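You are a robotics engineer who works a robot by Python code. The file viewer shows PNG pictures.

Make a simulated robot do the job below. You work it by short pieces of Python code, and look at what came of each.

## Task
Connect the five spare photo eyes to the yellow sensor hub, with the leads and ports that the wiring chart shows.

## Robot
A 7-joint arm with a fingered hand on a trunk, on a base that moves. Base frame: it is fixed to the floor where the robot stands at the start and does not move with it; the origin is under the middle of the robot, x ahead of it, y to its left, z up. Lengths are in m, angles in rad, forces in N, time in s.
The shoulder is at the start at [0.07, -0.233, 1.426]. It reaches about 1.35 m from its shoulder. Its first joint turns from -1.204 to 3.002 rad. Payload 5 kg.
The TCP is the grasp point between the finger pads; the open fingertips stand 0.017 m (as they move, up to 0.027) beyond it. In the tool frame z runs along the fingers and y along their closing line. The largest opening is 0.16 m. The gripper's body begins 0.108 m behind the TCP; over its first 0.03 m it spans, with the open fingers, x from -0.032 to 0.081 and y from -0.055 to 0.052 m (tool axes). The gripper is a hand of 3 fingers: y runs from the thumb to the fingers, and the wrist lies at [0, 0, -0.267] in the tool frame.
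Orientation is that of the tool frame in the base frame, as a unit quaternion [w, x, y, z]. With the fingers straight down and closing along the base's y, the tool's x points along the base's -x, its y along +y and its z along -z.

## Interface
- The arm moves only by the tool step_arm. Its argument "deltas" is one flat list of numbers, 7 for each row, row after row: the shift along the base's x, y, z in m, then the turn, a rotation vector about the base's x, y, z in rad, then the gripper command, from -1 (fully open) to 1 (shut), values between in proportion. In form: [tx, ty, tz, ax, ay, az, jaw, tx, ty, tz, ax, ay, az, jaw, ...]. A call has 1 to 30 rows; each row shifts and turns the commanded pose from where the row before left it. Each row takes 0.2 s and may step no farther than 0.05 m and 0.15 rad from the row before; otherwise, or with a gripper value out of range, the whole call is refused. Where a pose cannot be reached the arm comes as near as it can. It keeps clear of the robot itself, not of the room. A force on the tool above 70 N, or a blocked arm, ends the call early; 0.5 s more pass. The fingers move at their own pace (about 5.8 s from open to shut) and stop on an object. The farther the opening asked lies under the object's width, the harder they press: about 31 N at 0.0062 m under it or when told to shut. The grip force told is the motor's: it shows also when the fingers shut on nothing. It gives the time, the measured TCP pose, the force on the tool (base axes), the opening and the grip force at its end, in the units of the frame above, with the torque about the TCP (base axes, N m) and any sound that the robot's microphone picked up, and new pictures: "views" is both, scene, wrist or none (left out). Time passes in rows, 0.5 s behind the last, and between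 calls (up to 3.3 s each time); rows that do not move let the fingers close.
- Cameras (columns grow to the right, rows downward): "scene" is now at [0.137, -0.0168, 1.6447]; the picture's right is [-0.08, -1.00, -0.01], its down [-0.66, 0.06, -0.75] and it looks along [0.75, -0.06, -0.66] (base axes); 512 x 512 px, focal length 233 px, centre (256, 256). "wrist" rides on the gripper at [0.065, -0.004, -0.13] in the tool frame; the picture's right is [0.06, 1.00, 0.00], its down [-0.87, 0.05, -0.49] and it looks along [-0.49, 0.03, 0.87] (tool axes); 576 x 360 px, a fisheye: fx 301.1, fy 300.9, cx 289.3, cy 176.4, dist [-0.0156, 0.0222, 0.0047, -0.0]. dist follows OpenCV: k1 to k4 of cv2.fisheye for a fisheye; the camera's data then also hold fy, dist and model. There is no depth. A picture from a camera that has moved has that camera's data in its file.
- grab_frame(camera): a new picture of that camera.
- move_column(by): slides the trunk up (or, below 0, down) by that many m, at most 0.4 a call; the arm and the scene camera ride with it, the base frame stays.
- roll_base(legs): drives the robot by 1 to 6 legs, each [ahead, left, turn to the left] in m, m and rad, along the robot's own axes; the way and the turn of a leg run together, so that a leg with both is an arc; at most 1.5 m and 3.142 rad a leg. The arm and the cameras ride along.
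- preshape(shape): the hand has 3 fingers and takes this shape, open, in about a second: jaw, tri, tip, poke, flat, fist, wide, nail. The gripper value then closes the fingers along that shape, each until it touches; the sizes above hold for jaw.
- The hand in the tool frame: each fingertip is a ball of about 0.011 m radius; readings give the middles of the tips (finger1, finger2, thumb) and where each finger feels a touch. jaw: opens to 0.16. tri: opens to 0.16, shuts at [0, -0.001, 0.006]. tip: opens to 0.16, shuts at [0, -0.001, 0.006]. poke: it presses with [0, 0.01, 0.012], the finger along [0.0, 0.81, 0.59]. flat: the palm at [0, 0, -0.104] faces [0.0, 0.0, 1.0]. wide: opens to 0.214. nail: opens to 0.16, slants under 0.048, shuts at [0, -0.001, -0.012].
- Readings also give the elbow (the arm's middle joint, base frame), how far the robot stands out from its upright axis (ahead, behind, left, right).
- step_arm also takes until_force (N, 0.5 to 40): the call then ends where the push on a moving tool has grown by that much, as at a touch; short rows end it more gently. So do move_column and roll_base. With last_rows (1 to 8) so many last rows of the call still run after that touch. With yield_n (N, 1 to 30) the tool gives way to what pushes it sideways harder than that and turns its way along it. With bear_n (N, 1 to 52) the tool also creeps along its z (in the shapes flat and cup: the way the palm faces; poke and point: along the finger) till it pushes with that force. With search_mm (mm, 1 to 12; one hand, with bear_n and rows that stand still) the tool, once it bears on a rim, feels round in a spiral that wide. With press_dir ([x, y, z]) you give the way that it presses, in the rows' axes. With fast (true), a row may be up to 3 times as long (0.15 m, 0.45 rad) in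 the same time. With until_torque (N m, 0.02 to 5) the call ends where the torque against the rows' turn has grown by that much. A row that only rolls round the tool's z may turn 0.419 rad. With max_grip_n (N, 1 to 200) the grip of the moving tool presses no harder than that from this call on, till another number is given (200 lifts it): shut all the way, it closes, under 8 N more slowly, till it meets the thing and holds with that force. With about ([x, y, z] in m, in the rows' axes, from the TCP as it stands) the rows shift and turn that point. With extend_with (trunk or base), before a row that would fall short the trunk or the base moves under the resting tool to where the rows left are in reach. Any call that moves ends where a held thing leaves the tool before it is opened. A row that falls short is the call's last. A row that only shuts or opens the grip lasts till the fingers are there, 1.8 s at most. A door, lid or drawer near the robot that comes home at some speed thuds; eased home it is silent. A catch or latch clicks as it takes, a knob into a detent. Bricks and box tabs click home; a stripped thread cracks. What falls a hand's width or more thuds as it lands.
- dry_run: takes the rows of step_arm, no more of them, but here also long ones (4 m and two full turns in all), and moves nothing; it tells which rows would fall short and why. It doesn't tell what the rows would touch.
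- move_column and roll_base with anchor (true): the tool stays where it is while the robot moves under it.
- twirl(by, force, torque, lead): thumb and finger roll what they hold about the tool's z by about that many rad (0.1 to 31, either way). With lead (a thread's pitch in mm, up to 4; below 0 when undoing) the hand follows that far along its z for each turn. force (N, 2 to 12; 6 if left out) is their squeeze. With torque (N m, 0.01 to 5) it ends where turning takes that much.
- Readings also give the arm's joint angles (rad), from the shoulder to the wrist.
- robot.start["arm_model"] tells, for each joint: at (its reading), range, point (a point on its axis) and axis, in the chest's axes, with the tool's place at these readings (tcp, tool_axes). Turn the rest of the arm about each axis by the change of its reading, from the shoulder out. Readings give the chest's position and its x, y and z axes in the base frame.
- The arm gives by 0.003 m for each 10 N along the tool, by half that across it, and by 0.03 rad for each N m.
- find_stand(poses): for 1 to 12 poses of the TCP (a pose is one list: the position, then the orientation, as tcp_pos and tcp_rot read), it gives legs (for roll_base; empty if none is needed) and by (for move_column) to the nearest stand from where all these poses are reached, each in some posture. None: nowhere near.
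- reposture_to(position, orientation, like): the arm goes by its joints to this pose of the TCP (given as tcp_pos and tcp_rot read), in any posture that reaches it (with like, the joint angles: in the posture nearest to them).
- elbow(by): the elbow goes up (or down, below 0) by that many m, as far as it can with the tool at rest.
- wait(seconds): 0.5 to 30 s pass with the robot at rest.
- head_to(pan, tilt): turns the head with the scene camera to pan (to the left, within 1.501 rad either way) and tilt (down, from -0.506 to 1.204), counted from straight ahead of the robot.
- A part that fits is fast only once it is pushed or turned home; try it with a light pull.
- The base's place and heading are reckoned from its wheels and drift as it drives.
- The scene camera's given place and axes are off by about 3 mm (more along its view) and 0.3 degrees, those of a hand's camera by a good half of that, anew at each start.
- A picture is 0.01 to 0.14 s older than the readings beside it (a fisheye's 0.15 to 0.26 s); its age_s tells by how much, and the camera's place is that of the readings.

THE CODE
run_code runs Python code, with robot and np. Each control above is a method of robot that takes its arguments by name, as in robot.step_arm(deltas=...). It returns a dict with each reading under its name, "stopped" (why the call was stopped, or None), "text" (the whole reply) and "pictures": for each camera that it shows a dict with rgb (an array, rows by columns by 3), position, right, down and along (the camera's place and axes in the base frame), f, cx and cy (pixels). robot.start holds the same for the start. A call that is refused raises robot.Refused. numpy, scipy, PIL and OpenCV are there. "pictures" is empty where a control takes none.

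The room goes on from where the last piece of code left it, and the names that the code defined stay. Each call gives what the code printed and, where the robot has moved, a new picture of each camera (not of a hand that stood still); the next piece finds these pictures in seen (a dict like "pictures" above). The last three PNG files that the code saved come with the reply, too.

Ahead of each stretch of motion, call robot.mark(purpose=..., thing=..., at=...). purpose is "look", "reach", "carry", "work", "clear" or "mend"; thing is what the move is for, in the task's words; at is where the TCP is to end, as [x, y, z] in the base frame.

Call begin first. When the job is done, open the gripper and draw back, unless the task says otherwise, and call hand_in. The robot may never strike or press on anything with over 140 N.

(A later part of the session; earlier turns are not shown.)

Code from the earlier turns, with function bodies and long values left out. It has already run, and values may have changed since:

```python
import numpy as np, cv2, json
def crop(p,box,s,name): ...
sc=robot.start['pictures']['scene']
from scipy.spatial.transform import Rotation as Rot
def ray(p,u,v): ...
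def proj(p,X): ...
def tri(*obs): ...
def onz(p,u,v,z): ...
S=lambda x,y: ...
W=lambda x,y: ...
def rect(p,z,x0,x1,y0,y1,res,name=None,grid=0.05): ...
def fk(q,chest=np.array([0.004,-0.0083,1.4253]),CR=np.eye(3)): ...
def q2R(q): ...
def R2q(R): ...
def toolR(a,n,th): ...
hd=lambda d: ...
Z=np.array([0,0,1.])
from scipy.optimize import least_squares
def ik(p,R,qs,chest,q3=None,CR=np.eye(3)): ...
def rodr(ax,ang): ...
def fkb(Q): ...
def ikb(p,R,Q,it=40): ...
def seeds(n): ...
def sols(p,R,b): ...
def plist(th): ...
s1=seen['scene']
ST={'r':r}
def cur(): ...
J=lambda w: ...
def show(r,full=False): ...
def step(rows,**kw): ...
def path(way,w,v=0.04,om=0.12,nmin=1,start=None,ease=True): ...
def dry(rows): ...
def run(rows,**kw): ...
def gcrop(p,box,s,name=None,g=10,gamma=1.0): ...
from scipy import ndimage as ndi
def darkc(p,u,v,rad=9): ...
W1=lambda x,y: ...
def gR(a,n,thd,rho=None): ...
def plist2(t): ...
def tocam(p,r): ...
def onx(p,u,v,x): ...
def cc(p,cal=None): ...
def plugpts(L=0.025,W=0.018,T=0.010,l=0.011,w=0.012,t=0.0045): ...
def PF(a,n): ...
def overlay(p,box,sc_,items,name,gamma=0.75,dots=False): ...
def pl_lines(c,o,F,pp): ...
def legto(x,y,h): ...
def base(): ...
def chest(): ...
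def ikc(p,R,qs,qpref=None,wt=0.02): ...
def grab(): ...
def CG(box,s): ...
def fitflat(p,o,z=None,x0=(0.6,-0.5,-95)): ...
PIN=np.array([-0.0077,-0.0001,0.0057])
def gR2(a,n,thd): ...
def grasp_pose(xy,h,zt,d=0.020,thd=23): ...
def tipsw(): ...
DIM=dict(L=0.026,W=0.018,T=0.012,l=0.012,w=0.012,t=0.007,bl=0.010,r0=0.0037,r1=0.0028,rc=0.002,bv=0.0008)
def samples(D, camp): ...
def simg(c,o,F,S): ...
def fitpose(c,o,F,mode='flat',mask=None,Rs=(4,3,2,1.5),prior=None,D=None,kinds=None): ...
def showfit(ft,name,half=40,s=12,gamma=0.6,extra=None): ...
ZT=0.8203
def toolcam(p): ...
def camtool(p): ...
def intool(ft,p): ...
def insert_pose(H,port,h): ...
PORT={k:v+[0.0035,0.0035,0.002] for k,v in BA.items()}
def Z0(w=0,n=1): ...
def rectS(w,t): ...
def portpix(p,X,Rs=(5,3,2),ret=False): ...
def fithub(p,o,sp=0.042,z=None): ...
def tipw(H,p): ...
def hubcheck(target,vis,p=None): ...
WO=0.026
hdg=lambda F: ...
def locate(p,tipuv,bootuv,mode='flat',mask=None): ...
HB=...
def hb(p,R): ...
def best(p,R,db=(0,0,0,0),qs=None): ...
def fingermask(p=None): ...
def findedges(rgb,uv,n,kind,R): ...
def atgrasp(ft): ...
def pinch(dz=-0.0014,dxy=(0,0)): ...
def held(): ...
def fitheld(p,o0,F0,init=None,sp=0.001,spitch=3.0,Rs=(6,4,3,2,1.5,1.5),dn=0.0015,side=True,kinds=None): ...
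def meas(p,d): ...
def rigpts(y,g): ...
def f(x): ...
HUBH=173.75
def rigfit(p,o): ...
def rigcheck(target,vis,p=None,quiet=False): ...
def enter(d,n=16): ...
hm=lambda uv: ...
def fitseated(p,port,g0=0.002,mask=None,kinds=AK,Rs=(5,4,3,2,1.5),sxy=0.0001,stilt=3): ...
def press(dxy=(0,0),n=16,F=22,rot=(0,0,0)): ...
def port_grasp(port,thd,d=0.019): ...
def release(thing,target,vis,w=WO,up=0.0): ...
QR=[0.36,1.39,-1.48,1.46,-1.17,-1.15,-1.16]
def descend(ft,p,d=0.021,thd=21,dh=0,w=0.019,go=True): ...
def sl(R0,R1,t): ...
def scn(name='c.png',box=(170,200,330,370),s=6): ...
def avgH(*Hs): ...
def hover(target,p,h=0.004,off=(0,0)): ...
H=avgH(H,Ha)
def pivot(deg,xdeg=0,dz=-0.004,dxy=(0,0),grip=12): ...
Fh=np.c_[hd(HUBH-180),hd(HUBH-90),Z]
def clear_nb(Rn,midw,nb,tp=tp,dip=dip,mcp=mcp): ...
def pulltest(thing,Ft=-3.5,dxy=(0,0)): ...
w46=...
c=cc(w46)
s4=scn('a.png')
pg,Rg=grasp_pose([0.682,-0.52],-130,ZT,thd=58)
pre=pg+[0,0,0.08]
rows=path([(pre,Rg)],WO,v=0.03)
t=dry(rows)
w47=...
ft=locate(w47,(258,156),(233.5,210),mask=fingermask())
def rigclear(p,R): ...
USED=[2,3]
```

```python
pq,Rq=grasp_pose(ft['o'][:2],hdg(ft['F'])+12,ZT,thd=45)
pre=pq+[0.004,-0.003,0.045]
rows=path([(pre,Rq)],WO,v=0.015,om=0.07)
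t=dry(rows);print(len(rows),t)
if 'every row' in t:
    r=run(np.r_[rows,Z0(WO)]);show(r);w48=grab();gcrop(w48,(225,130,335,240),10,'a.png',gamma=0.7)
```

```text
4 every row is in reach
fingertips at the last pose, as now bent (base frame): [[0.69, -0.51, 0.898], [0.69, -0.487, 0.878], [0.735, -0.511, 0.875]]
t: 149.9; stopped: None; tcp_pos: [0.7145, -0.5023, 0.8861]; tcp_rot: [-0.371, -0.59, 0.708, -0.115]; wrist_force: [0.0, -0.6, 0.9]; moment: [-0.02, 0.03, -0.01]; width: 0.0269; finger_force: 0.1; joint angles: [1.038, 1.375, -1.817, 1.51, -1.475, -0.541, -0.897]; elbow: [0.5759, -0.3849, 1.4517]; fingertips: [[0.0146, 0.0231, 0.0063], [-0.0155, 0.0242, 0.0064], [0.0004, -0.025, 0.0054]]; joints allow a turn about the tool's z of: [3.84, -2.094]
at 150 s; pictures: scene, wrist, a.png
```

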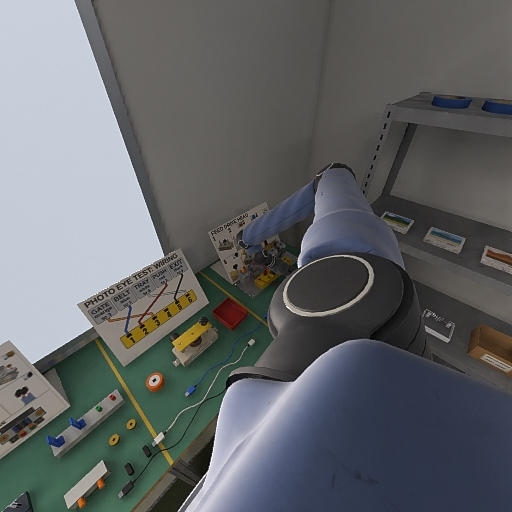

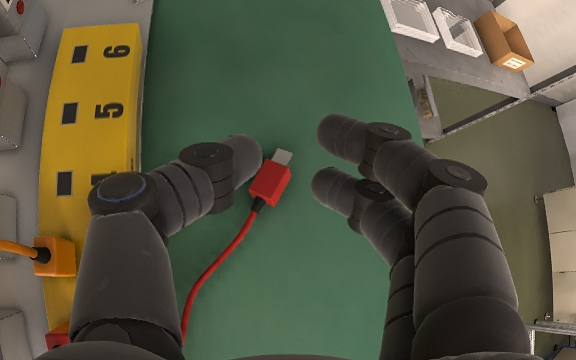

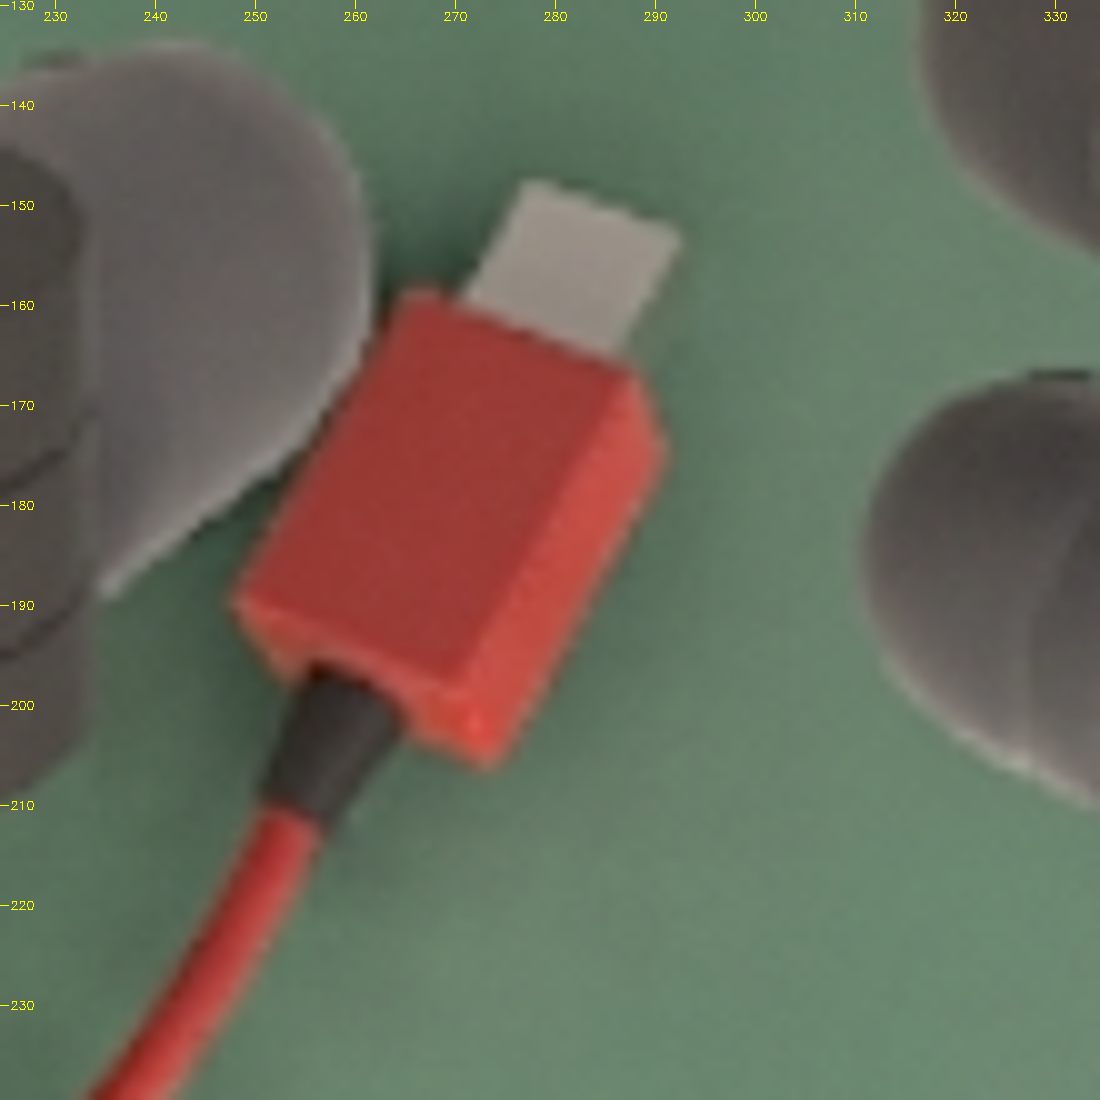

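```python
def fitcorners(p,o,F0):
    c=cc(p);g=onz(c,*list(o.values())[0],0.83);pp=plugpts(0.0258,0.0176,0.0124,0.0118,0.012,0.008)
    f=lambda x:np.concatenate([proj(c,x[:3]+F0@Rot.from_rotvec(x[3:]).as_matrix()@pp[k])-uv for k,uv in o.items()])
    s=least_squares(f,np.r_[g,0,0,0],x_scale=[.001]*3+[.03]*3);return s.x[:3],F0@Rot.from_rotvec(s.x[3:]).as_matrix()
G=CG((225,130),10)
a,B=fitcorners(w48,dict(fLt=G(410,283),fRt=G(634,366),fRb=G(672,445),rRb=G(493,775),rRt=G(458,692),rLt=G(228,603),mLt=G(528,177),mRt=G(686,232),boot=G(295,815)),ft['F'])
f2=fitpose(cc(w48),a,B,'free',Rs=(2,1.5),mask=fingermask())
def rpy(F): return np.round([hdg(F),np.degrees(np.arcsin(F[2,0])),np.degrees(np.arctan2(F[2,1],F[2,2]))],1)
print(f2['o'],'heading,pitch,roll',rpy(f2['F']),f2['rms']);showfit(f2,'a.png')
_,d,rv=rigcheck('p3',('p4','p5','p6'),w48);fitseated(w48,PORT['p3'],0,stilt=1,kinds=('sil','boot'),mask=lambda uv:uv[:,0]<72)
pc=f2['o']-0.02*f2['F'][:,0]
for thd in (25,32,40):
  for dh in (8,14,20,30):
    h=hdg(f2['F'])+dh;pq,Rq=grasp_pose((pc+0.02*hd(h))[:2],h,ZT,thd=thd);pq[2]+=0.002
    print(thd,dh,rigclear(pq,Rq),[best(pq,Rq,db,QR)[1:3] for db in [(0,0,0,0),(0,0.15,0,0),(0,0.22,0,0),(0,0.1,0.4,0)]])
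```

```text
[ 0.6976 -0.513   0.8291] heading,pitch,roll [-131.9    0.1   30.5] 0.31
rig [  0.8349  -0.4976   0.8572 173.6616] 0.16 ['p4', 'p5', 'p6'] tip-port mm [-139.8  -46.6    2.5] rot [-42.8  56.2  52.7]
gap mm -3.8 pinch off xy [-0.2 -1. ] roll,pitch,yaw [6.4 0.4 2.2] rms 0.53 35
25 8 {'tDIP': 24, 'tMCP': -11, 'tCMC': -1, 'f2DIP': 85, 'f2PIP': 85, 'f2MCP': 55, 'palmA': -5, 'palmB': 74, 'wrist': 25} [(0.0, 0.0), (0.0, 0.09), (0.0, 0.44), (0.0, 0.25)]
25 14 {'tDIP': 25, 'tMCP': -8, 'tCMC': 0, 'f2DIP': 89, 'f2PIP': 93, 'f2MCP': 66, 'palmA': -5, 'palmB': 86, 'wrist': 45} [(0.0, 0.0), (0.0, 0.11), (0.0, 0.46), (0.0, 0.28)]
25 20 {'tDIP': 27, 'tMCP': -3, 'tCMC': 2, 'f2DIP': 92, 'f2PIP': 99, 'f2MCP': 76, 'palmA': 5, 'palmB': 98, 'wrist': 67} [(0.0, 0.0), (0.0, 0.13), (0.0, 0.47), (0.0, 0.32)]
25 30 {'tDIP': 30, 'tMCP': 5, 'tCMC': 15, 'f2DIP': 97, 'f2PIP': 110, 'f2MCP': 94, 'palmA': 24, 'palmB': 118, 'wrist': 86} [(0.0, 0.0), (0.0, 0.49), (0.0, 0.52), (0.0, 0.4)]
32 8 {'tDIP': 26, 'tMCP': -10, 'tCMC': 8, 'f2DIP': 87, 'f2PIP': 89, 'f2MCP': 64, 'palmA': 0, 'palmB': 81, 'wrist': 48} [(0.0, 0.04), (0.0, 0.14), (0.0, 0.21), (0.0, 0.35)]
32 14 {'tDIP': 27, 'tMCP': -7, 'tCMC': 12, 'f2DIP': 90, 'f2PIP': 95, 'f2MCP': 73, 'palmA': 0, 'palmB': 92, 'wrist': 63} [(0.0, 0.04), (0.0, 0.17), (0.0, 0.26), (0.0, 0.4)]
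32 20 {'tDIP': 29, 'tMCP': -2, 'tCMC': 15, 'f2DIP': 93, 'f2PIP': 102, 'f2MCP': 83, 'palmA': 7, 'palmB': 103, 'wrist': 81} [(0.0, 0.04), (0.0, 0.21), (0.0, 0.33), (0.0, 0.45)]
32 30 {'tDIP': 32, 'tMCP': 6, 'tCMC': 24, 'f2DIP': 98, 'f2PIP': 112, 'f2MCP': 99, 'palmA': 25, 'palmB': 121, 'wrist': 108} [(0.0, 0.05), (0.0, 0.33), (0.0, 0.51), (0.0, 0.57)]
40 8 {'tDIP': 29, 'tMCP': -5, 'tCMC': 14, 'f2DIP': 89, 'f2PIP': 93, 'f2MCP': 75, 'palmA': 16, 'palmB': 92, 'wrist': 78} [(0.0, 0.08), (0.0, 0.2), (0.0, 0.28), (0.0, 0.51)]
40 14 {'tDIP': 30, 'tMCP': -2, 'tCMC': 21, 'f2DIP': 92, 'f2PIP': 99, 'f2MCP': 83, 'palmA': 16, 'palmB': 101, 'wrist': 89} [(0.0, 0.09), (0.0, 0.24), (0.0, 0.33), (0.0, 0.57)]
40 20 {'tDIP': 31, 'tMCP': 0, 'tCMC': 29, 'f2DIP': 95, 'f2PIP': 105, 'f2MCP': 91, 'palmA': 19, 'palmB': 111, 'wrist': 103} [(0.0, 0.1), (0.0, 0.29), (0.0, 0.4), (0.0, 0.64)]
40 30 {'tDIP': 34, 'tMCP': 8, 'tCMC': 36, 'f2DIP': 99, 'f2PIP': 113, 'f2MCP': 105, 'palmA': 32, 'palmB': 127, 'wrist': 124} [(0.0, 0.15), (0.0, 0.44), (0.0, 0.56), (0.0, 0.76)]
at 150 s; pictures: a.png
```

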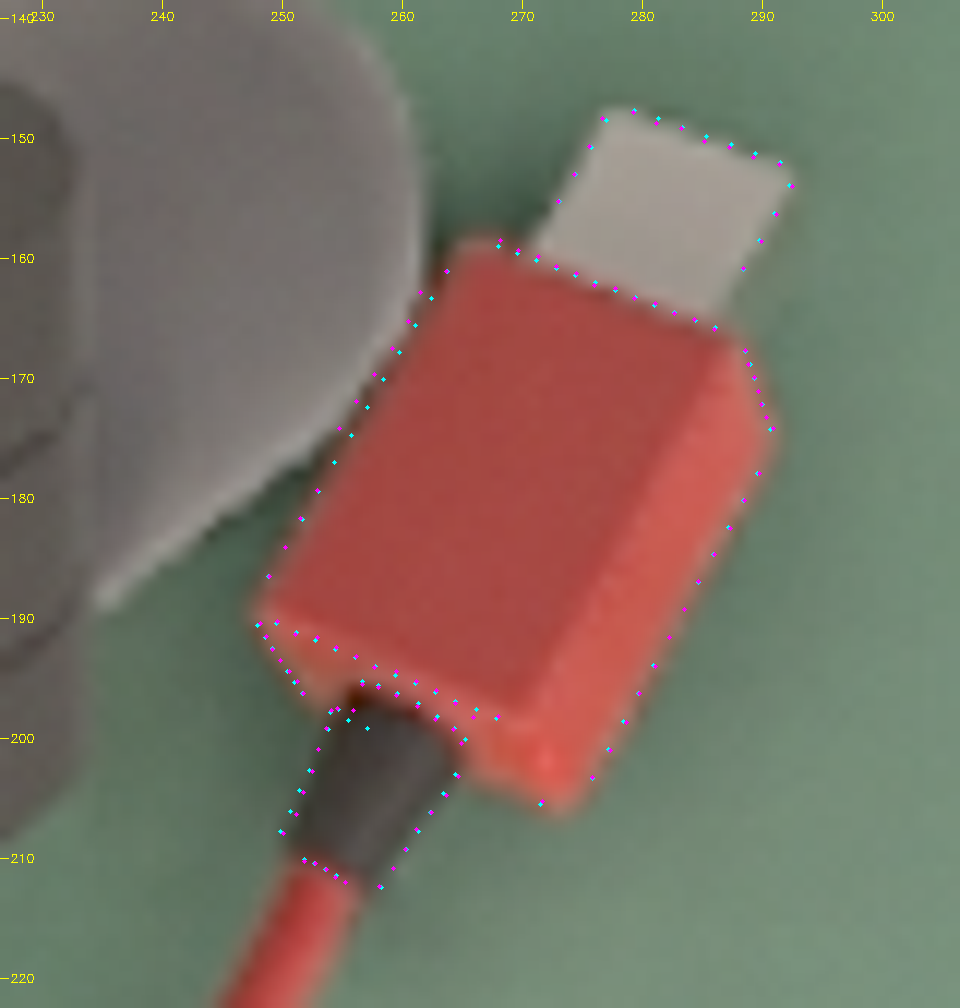

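```python
robot.mark(purpose='reach',thing='red lead, second plug',at=[0.685,-0.49,0.842])
r=robot.roll_base(legs=[legto(0.28,0.535,0.149)],anchor=True);ST['r']=r;show(r);print(r['robot x, y, heading'],r['chest position'])
w49=grab();f2=fitpose(cc(w49),f2['o'],f2['F'],'flat',Rs=(8,5,3,2,1.5),mask=fingermask());f2=fitpose(cc(w49),f2['o'],f2['F'],'free',Rs=(2,1.5),mask=fingermask())
print(f2['o'],rpy(f2['F']),f2['rms']);showfit(f2,'a.png')
_,d,rv=rigcheck('p3',('p4','p5','p6'),w49)
pc=f2['o']-0.018*f2['F'][:,0]
def gp(pc,h,thd,dz=0.002):
    p,R=grasp_pose((pc+0.02*hd(h))[:2],h,ZT,thd=thd);return p+[0,0,dz],R
A=gp(pc,-120,50,0.0055);B=gp(pc+[-0.03,0.008,0],-112,36,0.005)
print(rigclear(*A),rigclear(*B))
rows=path([(A[0]+[0,0,0.02],A[1]),A,B],WO,v=0.008,om=0.05,start=camtool(w49));print(len(rows),dry(rows))
```

```text
t: 154.0; stopped: None; tcp_pos: [0.7155, -0.5017, 0.8836]; tcp_rot: [-0.371, -0.589, 0.709, -0.114]; wrist_force: [-0.5, -0.2, -0.4]; moment: [0.01, 0.03, -0.01]; width: 0.0269; finger_force: 0.1; joint angles: [0.965, 1.412, -1.794, 1.157, -1.213, -0.461, -1.328]; elbow: [0.5636, -0.2147, 1.4537]; fingertips: [[0.0146, 0.0231, 0.0063], [-0.0155, 0.0242, 0.0064], [0.0004, -0.025, 0.0054]]
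[0.2858, 0.529, 0.149] [0.2845, 0.5212, 1.5313]
[ 0.6982 -0.5091  0.8278] [-131.5    1.8   31.2] 0.38
dropped p4 (array([ 66.4732, 186.4976]), np.float64(13.4), np.float64(9.0), 0.42)
dropped p6 (array([81.9039, 52.5826]), np.float64(11.1), np.float64(9.1), 0.48)
rig [  0.8348  -0.5017   0.8562 173.75  ] 0.0 ['p5'] tip-port mm [-137.2  -43.1    2.4] rot [-42.7  56.2  52.8]
{'tDIP': 33, 'tMCP': 9, 'tCMC': 33, 'f2DIP': 96, 'f2PIP': 105, 'f2MCP': 97, 'palmA': 32, 'palmB': 114, 'wrist': 125} {'tDIP': 61, 'tMCP': 30, 'tCMC': 43, 'f2DIP': 126, 'f2PIP': 135, 'f2MCP': 117, 'palmA': 42, 'palmB': 138, 'wrist': 119}
12 every row is in reach
fingertips at the last pose, as now bent (base frame): [[0.661, -0.498, 0.862], [0.657, -0.479, 0.839], [0.705, -0.496, 0.836]]
at 154 s; pictures: scene, wrist, a.png
```

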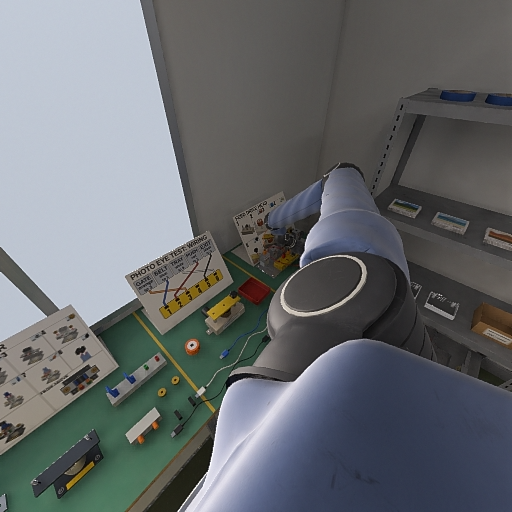

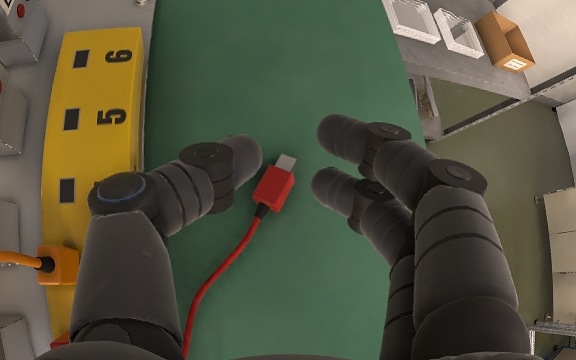

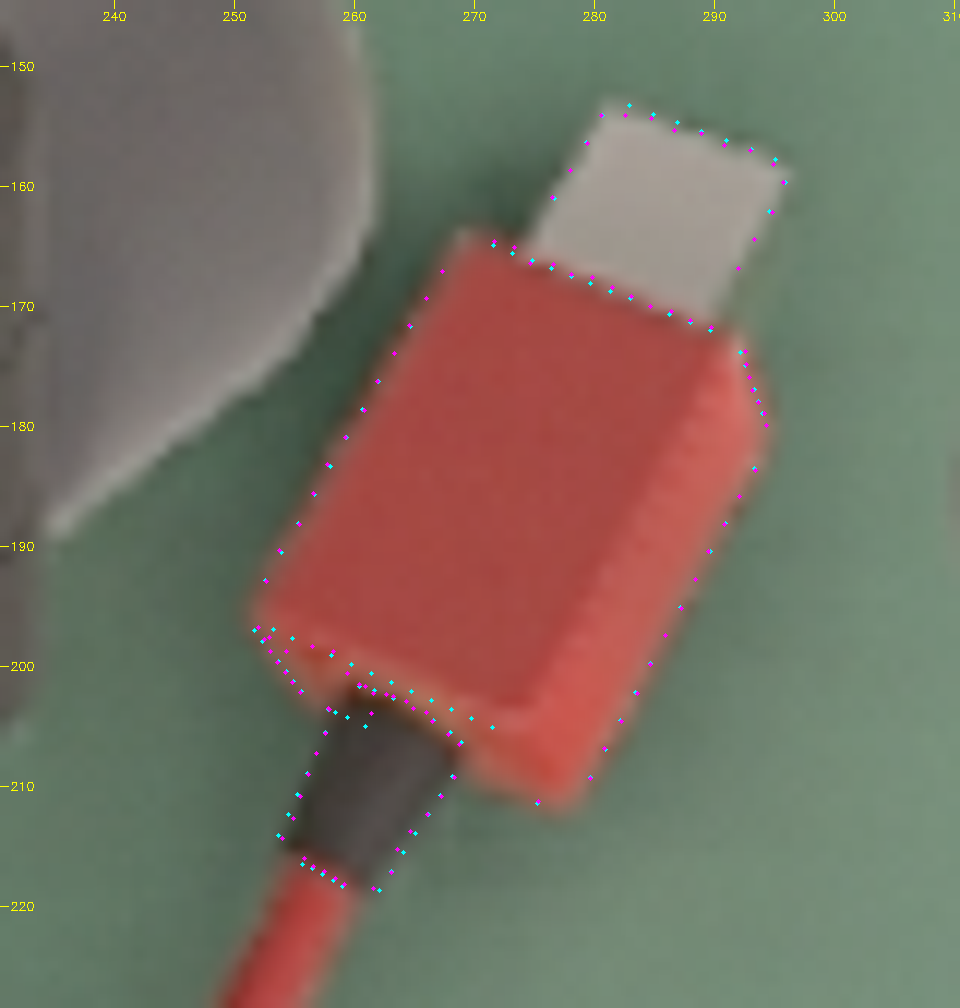

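```python
def coarse(p,names,R=0.009):
    c=cc(p);g=ndi.gaussian_filter(p['rgb'][...,0].astype(float),0.7)
    inn=np.array([[a*0.003,b*0.005,0] for a in(-1,0,1) for b in(-1,-.5,0,.5,1)])@Fh.T
    out=np.array([[a*0.0068,b*0.006,0] for a in(-1,1) for b in(-1,0,1)]+[[a*0.004,b*0.0088,0] for a in(-1,0,1) for b in(-1,1)])@Fh.T
    D=np.array([[x,y,0] for x in np.arange(-R,R+1e-6,0.001) for y in np.arange(-R,R+1e-6,0.001)]);sc_=np.zeros(len(D))
    def sm(P):
        uv=proj(c,P.reshape(-1,3));return ndi.map_coordinates(g,[uv[:,1],uv[:,0]],order=1,mode='nearest').reshape(P.shape[:2]).mean(1)
    for n in names: sc_+=sm(PORT[n]+D[:,None]+out)-sm(PORT[n]+D[:,None]+inn)
    return D[sc_.argmax()]
def rigcheck(target,vis,p=None):
    p=p or grab();o={};dd=coarse(p,vis)
    for n in vis:
        q=portpix(p,PORT[n]+dd,Rs=(3,2,1.5))
        if q[3]>0.3 or abs(q[1]-13.1)>0.7 or abs(q[2]-9.1)>0.9: print('dropped',n,q[1:])
        else: o[n]=q[0]
    x,e,P=rigfit(p,o);t,F=tipw(H,p);PORT.update(P)
    rv=Rot.from_matrix(F@PF(-Z,hd(x[3])).T).as_rotvec()
    print('rig',x,round(abs(e).max(),2),list(o),'tip-port mm',(1e3*(t-P[target])).round(1),'rot',np.degrees(rv).round(1))
    return p,t-P[target],rv
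_,d,rv=rigcheck('p3',('p4','p5','p6'),w49);print(rigclear(*A))
robot.mark(purpose='work',thing='red lead, sweep the second plug away from the hub to grasp it',at=B[0].tolist())
r=run(np.r_[rows,Z0(WO)],until_force=6);show(r)
w50=grab();gcrop(w50,(235,110,345,220),10,'a.png',gamma=0.7);
```

```text
rig [  0.8358  -0.4936   0.8561 173.6831] 0.1 ['p4', 'p5', 'p6'] tip-port mm [-138.3  -51.1    2.5] rot [-42.7  56.2  52.8]
{'tDIP': 33, 'tMCP': 10, 'tCMC': 35, 'f2DIP': 96, 'f2PIP': 105, 'f2MCP': 97, 'palmA': 33, 'palmB': 115, 'wrist': 123}
t: 157.6; stopped: None; tcp_pos: [0.6825, -0.4887, 0.8461]; tcp_rot: [-0.425, -0.619, 0.637, -0.17]; wrist_force: [0.1, -0.6, -0.5]; moment: [-0.02, 0.01, 0.01]; width: 0.0269; finger_force: 0.1; joint angles: [0.869, 1.374, -1.854, 1.25, -1.155, -0.663, -1.257]; elbow: [0.5688, -0.2122, 1.4306]; fingertips: [[0.0146, 0.0231, 0.0063], [-0.0155, 0.0242, 0.0064], [0.0004, -0.025, 0.0054]]; joints allow a turn about the tool's z of: [4.363, -1.745]
at 158 s; pictures: scene, wrist, a.png
```

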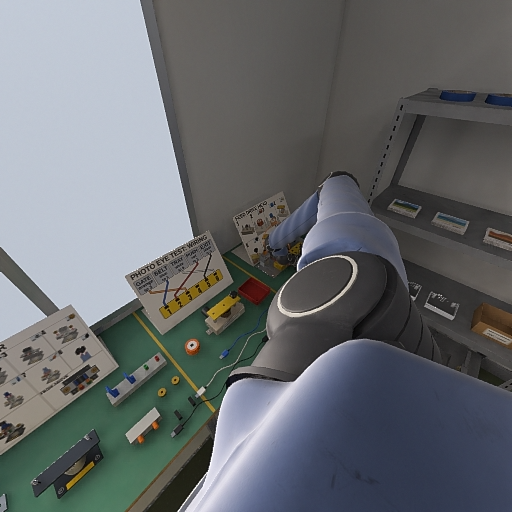

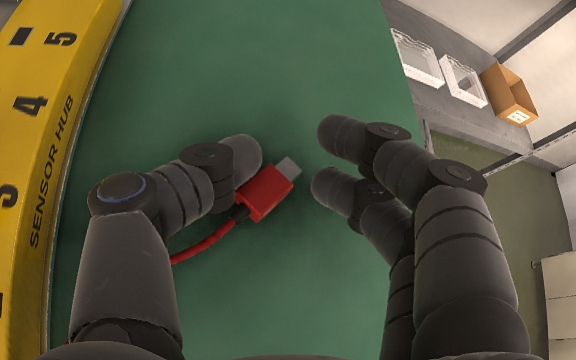

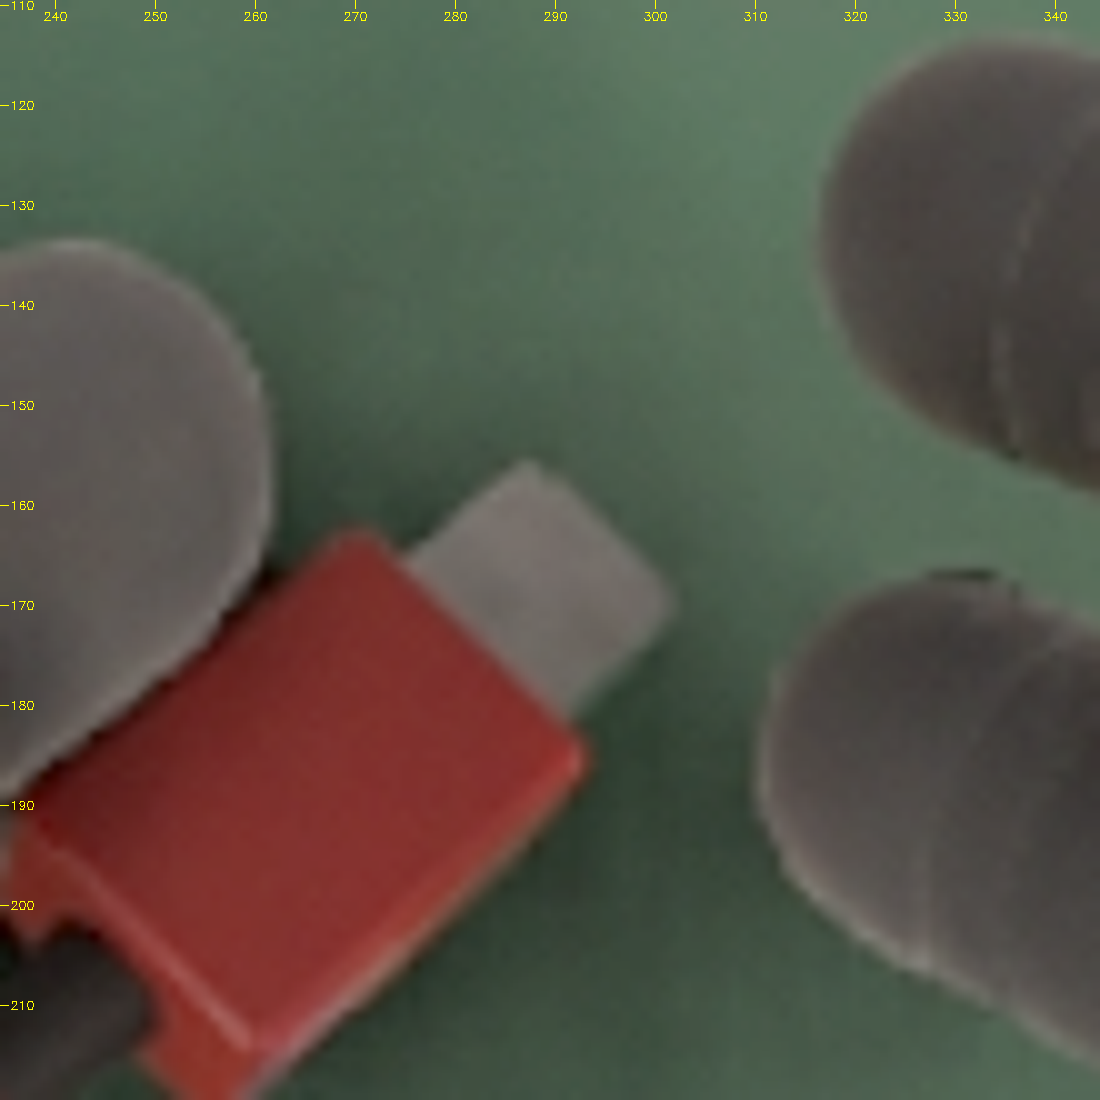

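```python
G=CG((235,110),10)
a,B=fitcorners(w50,dict(fLt=G(352,520),fRt=G(595,755),rRt=G(255,1060),rLt=G(25,830),mLt=G(527,457),mRt=G(682,605),rRb=G(225,1125)),f2['F'])
f2=fitpose(cc(w50),a,B,'free',Rs=(3,2,1.5),mask=fingermask());print(f2['o'],rpy(f2['F']),f2['rms']);showfit(f2,'a.png')
pc=f2['o']-0.0205*f2['F'][:,0];print(pc,(tipsw()-f2['o'])@f2['F'])
for thd in (35,42,50):
  for dh in (0,8,14):
    pq,Rq=gp(pc,hdg(f2['F'])+dh,thd)
    print(thd,dh,rigclear(pq,Rq),best(pq,Rq)[1:3])
```

```text
[ 0.6788 -0.4889  0.8264] [-141.7    1.     7. ] 0.31
[ 0.6949 -0.4762  0.826 ] [[ 0.0209  0.0076  0.0332]
 [ 0.0123  0.0231  0.0089]
 [-0.0145 -0.021   0.0121]]
35 0 {'tDIP': 44, 'tMCP': 4, 'tCMC': 13, 'f2DIP': 96, 'f2PIP': 89, 'f2MCP': 60, 'palmA': 7, 'palmB': 73, 'wrist': 46} (0.0, 0.1)
35 8 {'tDIP': 44, 'tMCP': 5, 'tCMC': 18, 'f2DIP': 101, 'f2PIP': 98, 'f2MCP': 71, 'palmA': 7, 'palmB': 86, 'wrist': 54} (0.0, 0.13)
35 14 {'tDIP': 44, 'tMCP': 7, 'tCMC': 20, 'f2DIP': 104, 'f2PIP': 105, 'f2MCP': 79, 'palmA': 8, 'palmB': 96, 'wrist': 64} (0.0, 0.15)
42 0 {'tDIP': 47, 'tMCP': 9, 'tCMC': 20, 'f2DIP': 98, 'f2PIP': 94, 'f2MCP': 72, 'palmA': 20, 'palmB': 85, 'wrist': 75} (0.0, 0.15)
42 8 {'tDIP': 46, 'tMCP': 10, 'tCMC': 25, 'f2DIP': 103, 'f2PIP': 103, 'f2MCP': 82, 'palmA': 21, 'palmB': 96, 'wrist': 83} (0.0, 0.18)
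42 14 {'tDIP': 46, 'tMCP': 11, 'tCMC': 30, 'f2DIP': 106, 'f2PIP': 109, 'f2MCP': 89, 'palmA': 22, 'palmB': 105, 'wrist': 91} (0.0, 0.21)
50 0 {'tDIP': 50, 'tMCP': 16, 'tCMC': 32, 'f2DIP': 101, 'f2PIP': 101, 'f2MCP': 86, 'palmA': 28, 'palmB': 99, 'wrist': 106} (0.0, 0.21)
50 8 {'tDIP': 49, 'tMCP': 16, 'tCMC': 38, 'f2DIP': 105, 'f2PIP': 108, 'f2MCP': 94, 'palmA': 33, 'palmB': 109, 'wrist': 114} (0.0, 0.25)
50 14 {'tDIP': 49, 'tMCP': 17, 'tCMC': 41, 'f2DIP': 108, 'f2PIP': 114, 'f2MCP': 101, 'palmA': 38, 'palmB': 117, 'wrist': 121} (0.0, 0.28)
at 158 s; pictures: a.png
```

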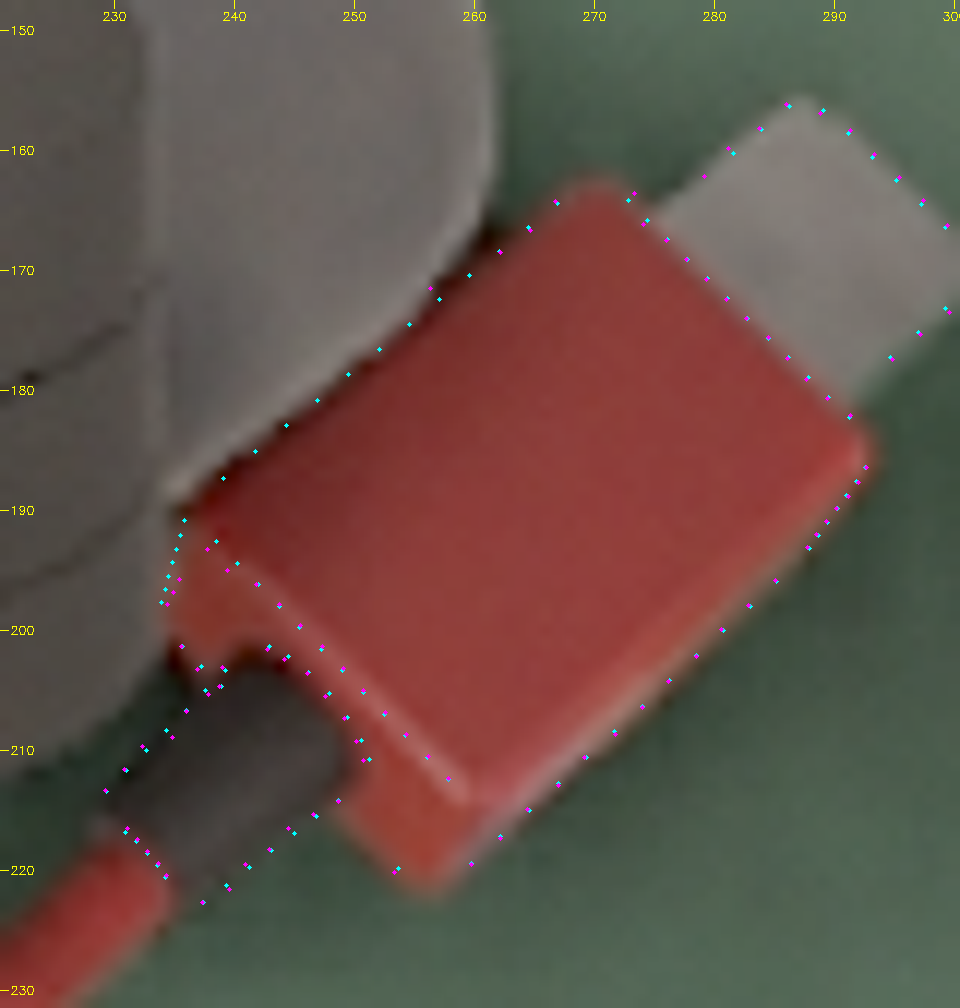

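```python
pq,Rq=gp(pc,hdg(f2['F'])+7,38,0.006)
pq=pq+0.001*f2['F'][:,1]
robot.mark(purpose='reach',thing='red lead, second plug',at=pq.tolist())
rows=path([(pq,Rq)],WO,v=0.004,om=0.06,start=camtool(w50))
rows[-2:,6]=J(0.021)
rows=np.r_[rows,[[0,0,-0.001,0,0,0,J(0.021)]]*8];t=dry(rows);print(t)
if 'every row' in t:
    r=step(rows,until_force=4);show(r)
    w51=grab();ft=fitpose(cc(w51),f2['o'],f2['F'],'flat',Rs=(7,5,3),mask=fingermask());ft=fitpose(cc(w51),ft['o'],ft['F'],'free',Rs=(4,3,2,1.5),mask=fingermask())
    o0,F0=intool(ft,w51);print(ft['o'],rpy(ft['F']),ft['rms'],(1e3*(np.array(r['fingertips'])-o0)@F0).round(1).tolist());showfit(ft,'a.png')
```

```text
every row is in reach
fingertips at the last pose, as now bent (base frame): [[0.672, -0.479, 0.853], [0.676, -0.458, 0.831], [0.714, -0.493, 0.828]]
t: 160.8; stopped: stopped in row 12: the force on the tool changed by as much as was asked; the commanded pose now lies on the row's line, as far along as the tool got; tcp_pos: [0.6964, -0.4776, 0.8439]; tcp_rot: [-0.439, -0.482, 0.754, -0.085]; wrist_force: [0.8, 0.0, 1.2]; moment: [0.02, -0.02, -0.01]; width: 0.0207; finger_force: 0.1; joint angles: [0.866, 1.22, -1.765, 0.899, -1.377, -0.372, -1.121]; elbow: [0.629, -0.17, 1.3797]; fingertips: [[0.0157, 0.0211, 0.006], [-0.0148, 0.0199, 0.0054], [-0.0006, -0.0222, 0.0049]]; touch: [None, None, [-0.0071, -0.0235, 0.0174]]; joints allow a turn about the tool's z of: [4.189, -1.92]; stopped in row 12: the force on the tool changed by as much as was asked; the commanded pose now lies on the row's line, as far along as the tool got
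[ 0.6845 -0.4941  0.8278] [-129.5   13.8   -1.2] 0.53 [[2.8, 16.0, 31.1], [-21.0, 24.2, 13.7], [-17.8, -20.0, 10.4]]
at 161 s; pictures: scene, wrist, a.png
```

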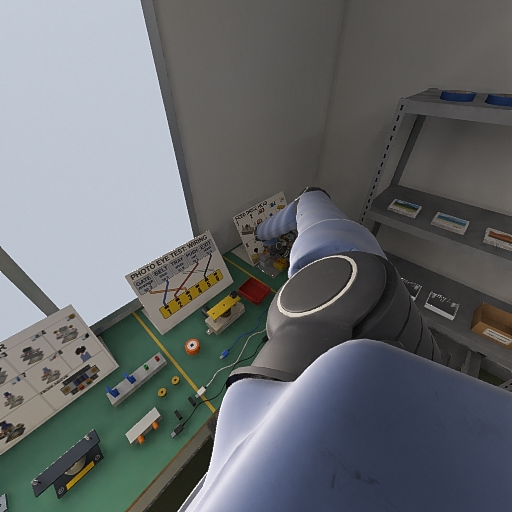

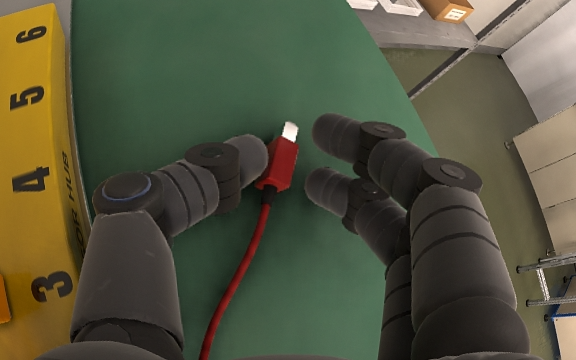

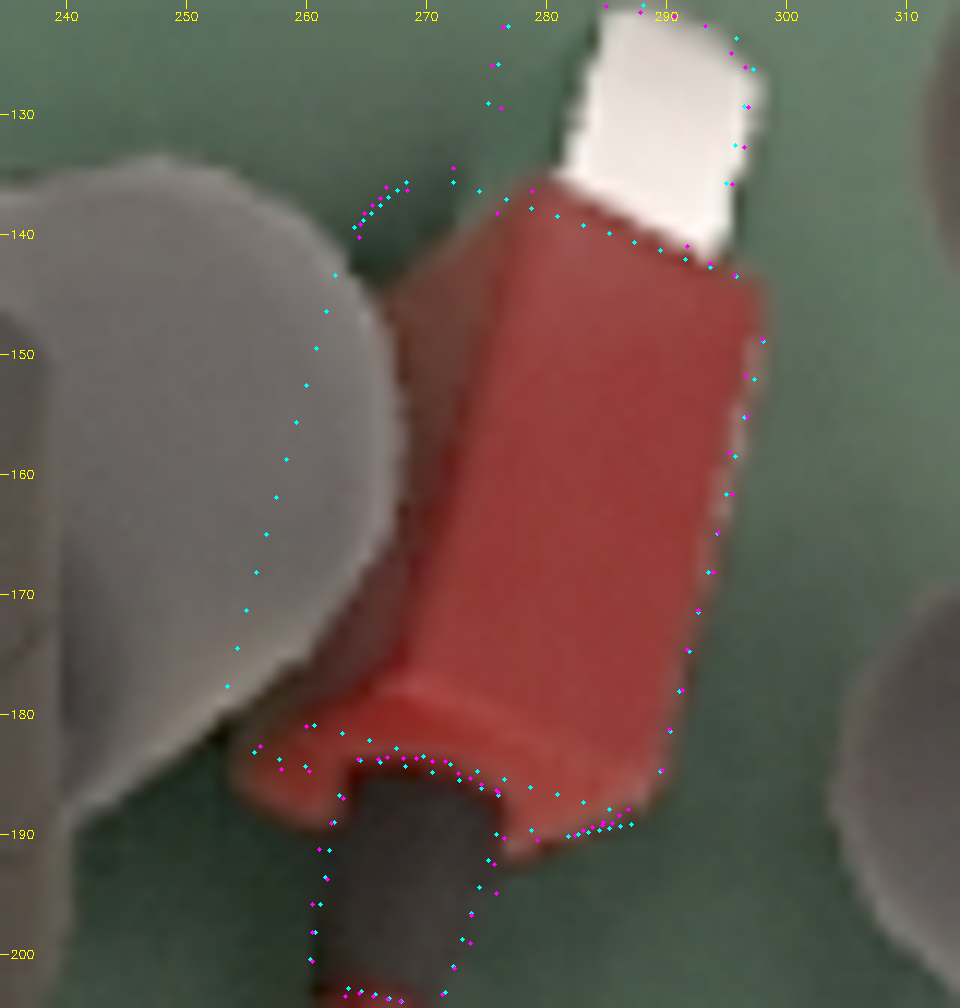

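```python
DIM0=dict(DIM);DIM1=dict(DIM,W=DIM['T'],T=DIM['W'],w=DIM['t'],t=DIM['w'])
DIM=DIM1
def fitcorners(p,o,F0):
    c=cc(p);g=onz(c,*list(o.values())[0],0.83);pp=plugpts(DIM['L'],DIM['W']-0.0004,DIM['T']-0.0004,DIM['l'],DIM['w'],DIM['t'])
    f=lambda x:np.concatenate([proj(c,x[:3]+F0@Rot.from_rotvec(x[3:]).as_matrix()@pp[k])-uv for k,uv in o.items()])
    s=least_squares(f,np.r_[g,0,0,0],x_scale=[.001]*3+[.03]*3);return s.x[:3],F0@Rot.from_rotvec(s.x[3:]).as_matrix()
a,B=fitcorners(w51,dict(fLt=(278.5,134.8),fRt=(298.7,143.5),rRt=(289,187.5),rLt=(267.5,177),rLb=(252.5,184),rRb=(277.5,192.5),mLt=(285.2,120.3),mRt=(298.5,126),boot=(265,204.5)),PF(hd(-132),Z))
ft=fitpose(cc(w51),a,B,'free',Rs=(3,2,1.5),mask=fingermask())
o0,F0=intool(ft,w51);print(ft['o'],rpy(ft['F']),ft['rms'],(1e3*(np.array(r['fingertips'])-o0)@F0).round(1).tolist());showfit(ft,'a.png')
for thd in (38,16):
    R_=gR(-Z,hd(HUBH+90),thd,np.radians(32));p_=PORT['PUSH']+[0,0,0.02]-R_@PIN
    print(thd,[(db[1],best(p_,R_,db,[0.9,1.5,-1.6,1.2,-0.8,0.6,-1.9])) for db in [(0,-0.18,0,0),(0,-0.25,0,0),(0,-0.32,0,0),(0,-0.38,0,0)]])
print('sign corners',tri((sc,771/2.5,518/2.5),(s1,90+722/5,160+138/5)),tri((sc,997/2.5,523/2.5),(s1,90+1037/5,160+85/5),(s4,170+573/6,200+10/6)),onz(sc,762/2.5,668/2.5,0.82))
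```

```text
[ 0.6863 -0.4916  0.8299] [-133.7    0.2  -11.2] 0.37 [[-0.3, 10.6, 31.2], [-18.6, 24.1, 10.8], [-18.2, -19.2, 0.6]]
38 [(-0.18, (array([ 0.84,  1.15, -2.1 ,  0.21,  0.02,  1.64, -1.53]), 0.002, 0.18, array([ 0.64, -0.34,  1.34]))), (-0.25, (array([ 1.19,  1.25, -2.22,  0.61, -0.83,  1.33, -2.24]), 0.0, 0.35, array([ 0.65, -0.43,  1.43]))), (-0.32, (array([ 1.15,  1.37, -1.91,  0.9 , -0.98,  1.03, -2.26]), 0.0, 0.49, array([ 0.59, -0.53,  1.46]))), (-0.38, (array([ 0.97,  1.45, -1.63,  1.12, -0.94,  0.87, -2.13]), 0.0, 0.53, array([ 0.55, -0.6 ,  1.47])))]
16 [(-0.18, (array([ 1.24,  1.33, -1.98,  0.71, -1.06,  0.74, -2.37]), 0.0, 0.4, array([ 0.62, -0.38,  1.46]))), (-0.25, (array([ 1.12,  1.45, -1.7 ,  1.02, -1.07,  0.52, -2.24]), 0.0, 0.4, array([ 0.56, -0.47,  1.48]))), (-0.32, (array([ 0.94,  1.5 , -1.48,  1.24, -1.03,  0.41, -2.1 ]), 0.0, 0.43, array([ 0.53, -0.55,  1.49]))), (-0.38, (array([ 0.81,  1.53, -1.34,  1.4 , -1.  ,  0.33, -1.98]), 0.0, 0.47, array([ 0.52, -0.62,  1.49])))]
sign corners (array([ 1.052 , -0.3238,  1.1197]), [0.0082, 0.0082]) (array([ 1.0598, -0.7713,  1.0673]), [0.0042, 0.0019, 0.0023]) [ 0.9611 -0.3267  0.82  ]
at 161 s; pictures: a.png
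```

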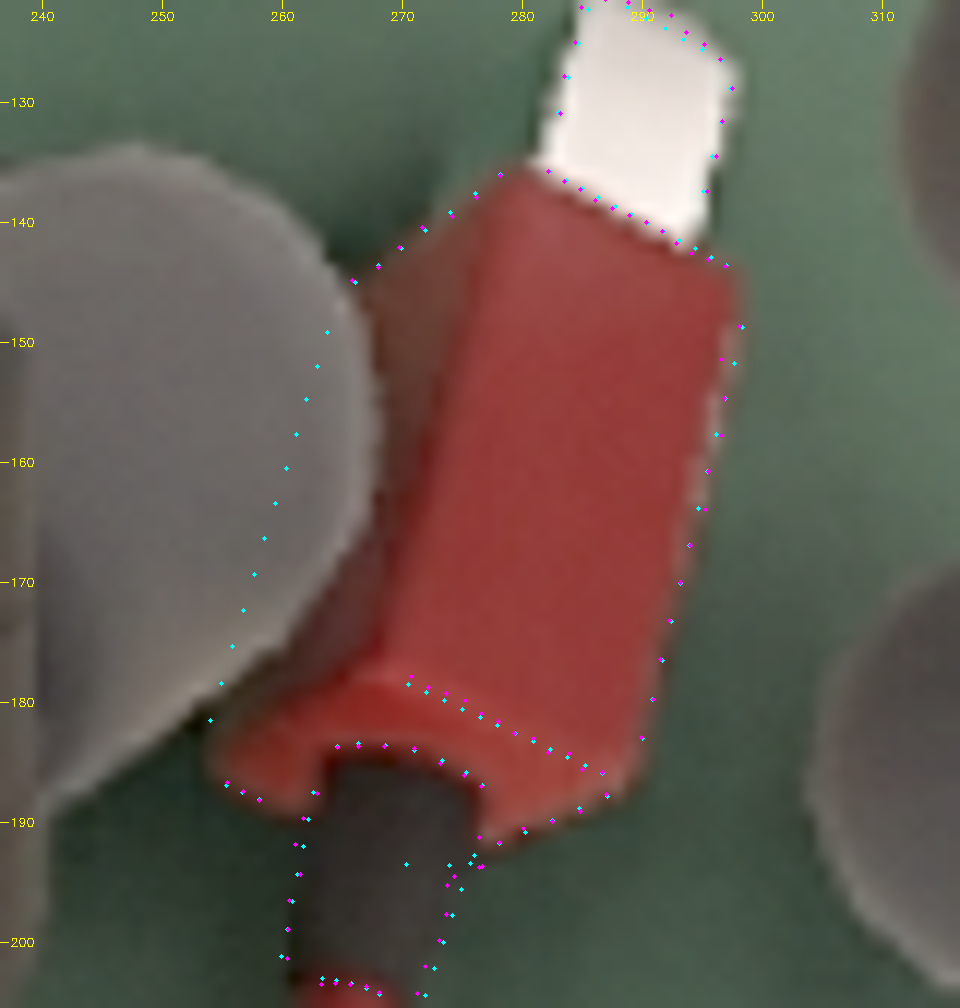

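```python
dxy=-0.002*ft['F'][:2,0]-0.001*ft['F'][:2,1]
r=pinch(-0.001,dxy)
def held(): 
    r=ST['r'];t=r.get('touch');return bool(t and t[1] and t[2])
if held():
    robot.mark(purpose='carry',thing='red lead, second plug, to the PUSH photo eye',at=[0.90,-0.59,0.94])
    r=step([[0,0,0.004,0,0,0,1],[0,0,0.008,0,0,0,1],[0,0,0.012,0,0,0,1],[0,0,0.012,0,0,0,1]]);show(r)
    w52=grab();gcrop(w52,(245,125,335,225),11,'b.png',gamma=0.6)
```

```text
[1.2, 0.7, -0.5] 17.5 [[0.0153, 0.0017, 0.0025], [-0.015, 0.0163, 0.0077], [0.0001, -0.0107, 0.004]]
t: 163.3; stopped: None; tcp_pos: [0.6987, -0.4767, 0.8432]; tcp_rot: [-0.439, -0.483, 0.753, -0.082]; wrist_force: [-0.7, -1.1, 3.7]; moment: [0.03, 0.07, -0.01]; width: 0.0009; finger_force: 30.6; joint angles: [0.866, 1.215, -1.765, 0.89, -1.379, -0.37, -1.124]; elbow: [0.631, -0.17, 1.3747]; mean force: [-0.22, -0.56, 2.65]; fingertips: [[0.0147, 0.0003, 0.002], [-0.015, 0.0163, 0.0077], [0.0001, -0.0096, 0.0044]]; touch: [None, [-0.0121, 0.0097, 0.0074], [-0.0018, -0.0034, 0.0044]]; joints allow a turn about the tool's z of: [4.189, -1.92]
t: 164.6; stopped: None; tcp_pos: [0.6994, -0.4771, 0.8785]; tcp_rot: [-0.438, -0.483, 0.754, -0.083]; wrist_force: [-0.4, 0.5, -0.5]; moment: [0.01, -0.01, 0.02]; width: 0.0009; finger_force: 31.4; joint angles: [0.909, 1.274, -1.747, 0.972, -1.431, -0.405, -1.107]; elbow: [0.6147, -0.1854, 1.402]; fingertips: [[0.0147, 0.0003, 0.002], [-0.015, 0.0163, 0.0077], [0.0001, -0.0096, 0.0044]]; touch: [None, [-0.011, 0.0106, 0.0052], [-0.0018, -0.0031, 0.0052]]; joints allow a turn about the tool's z of: [4.189, -1.92]
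at 165 s; pictures: scene, wrist, b.png
```

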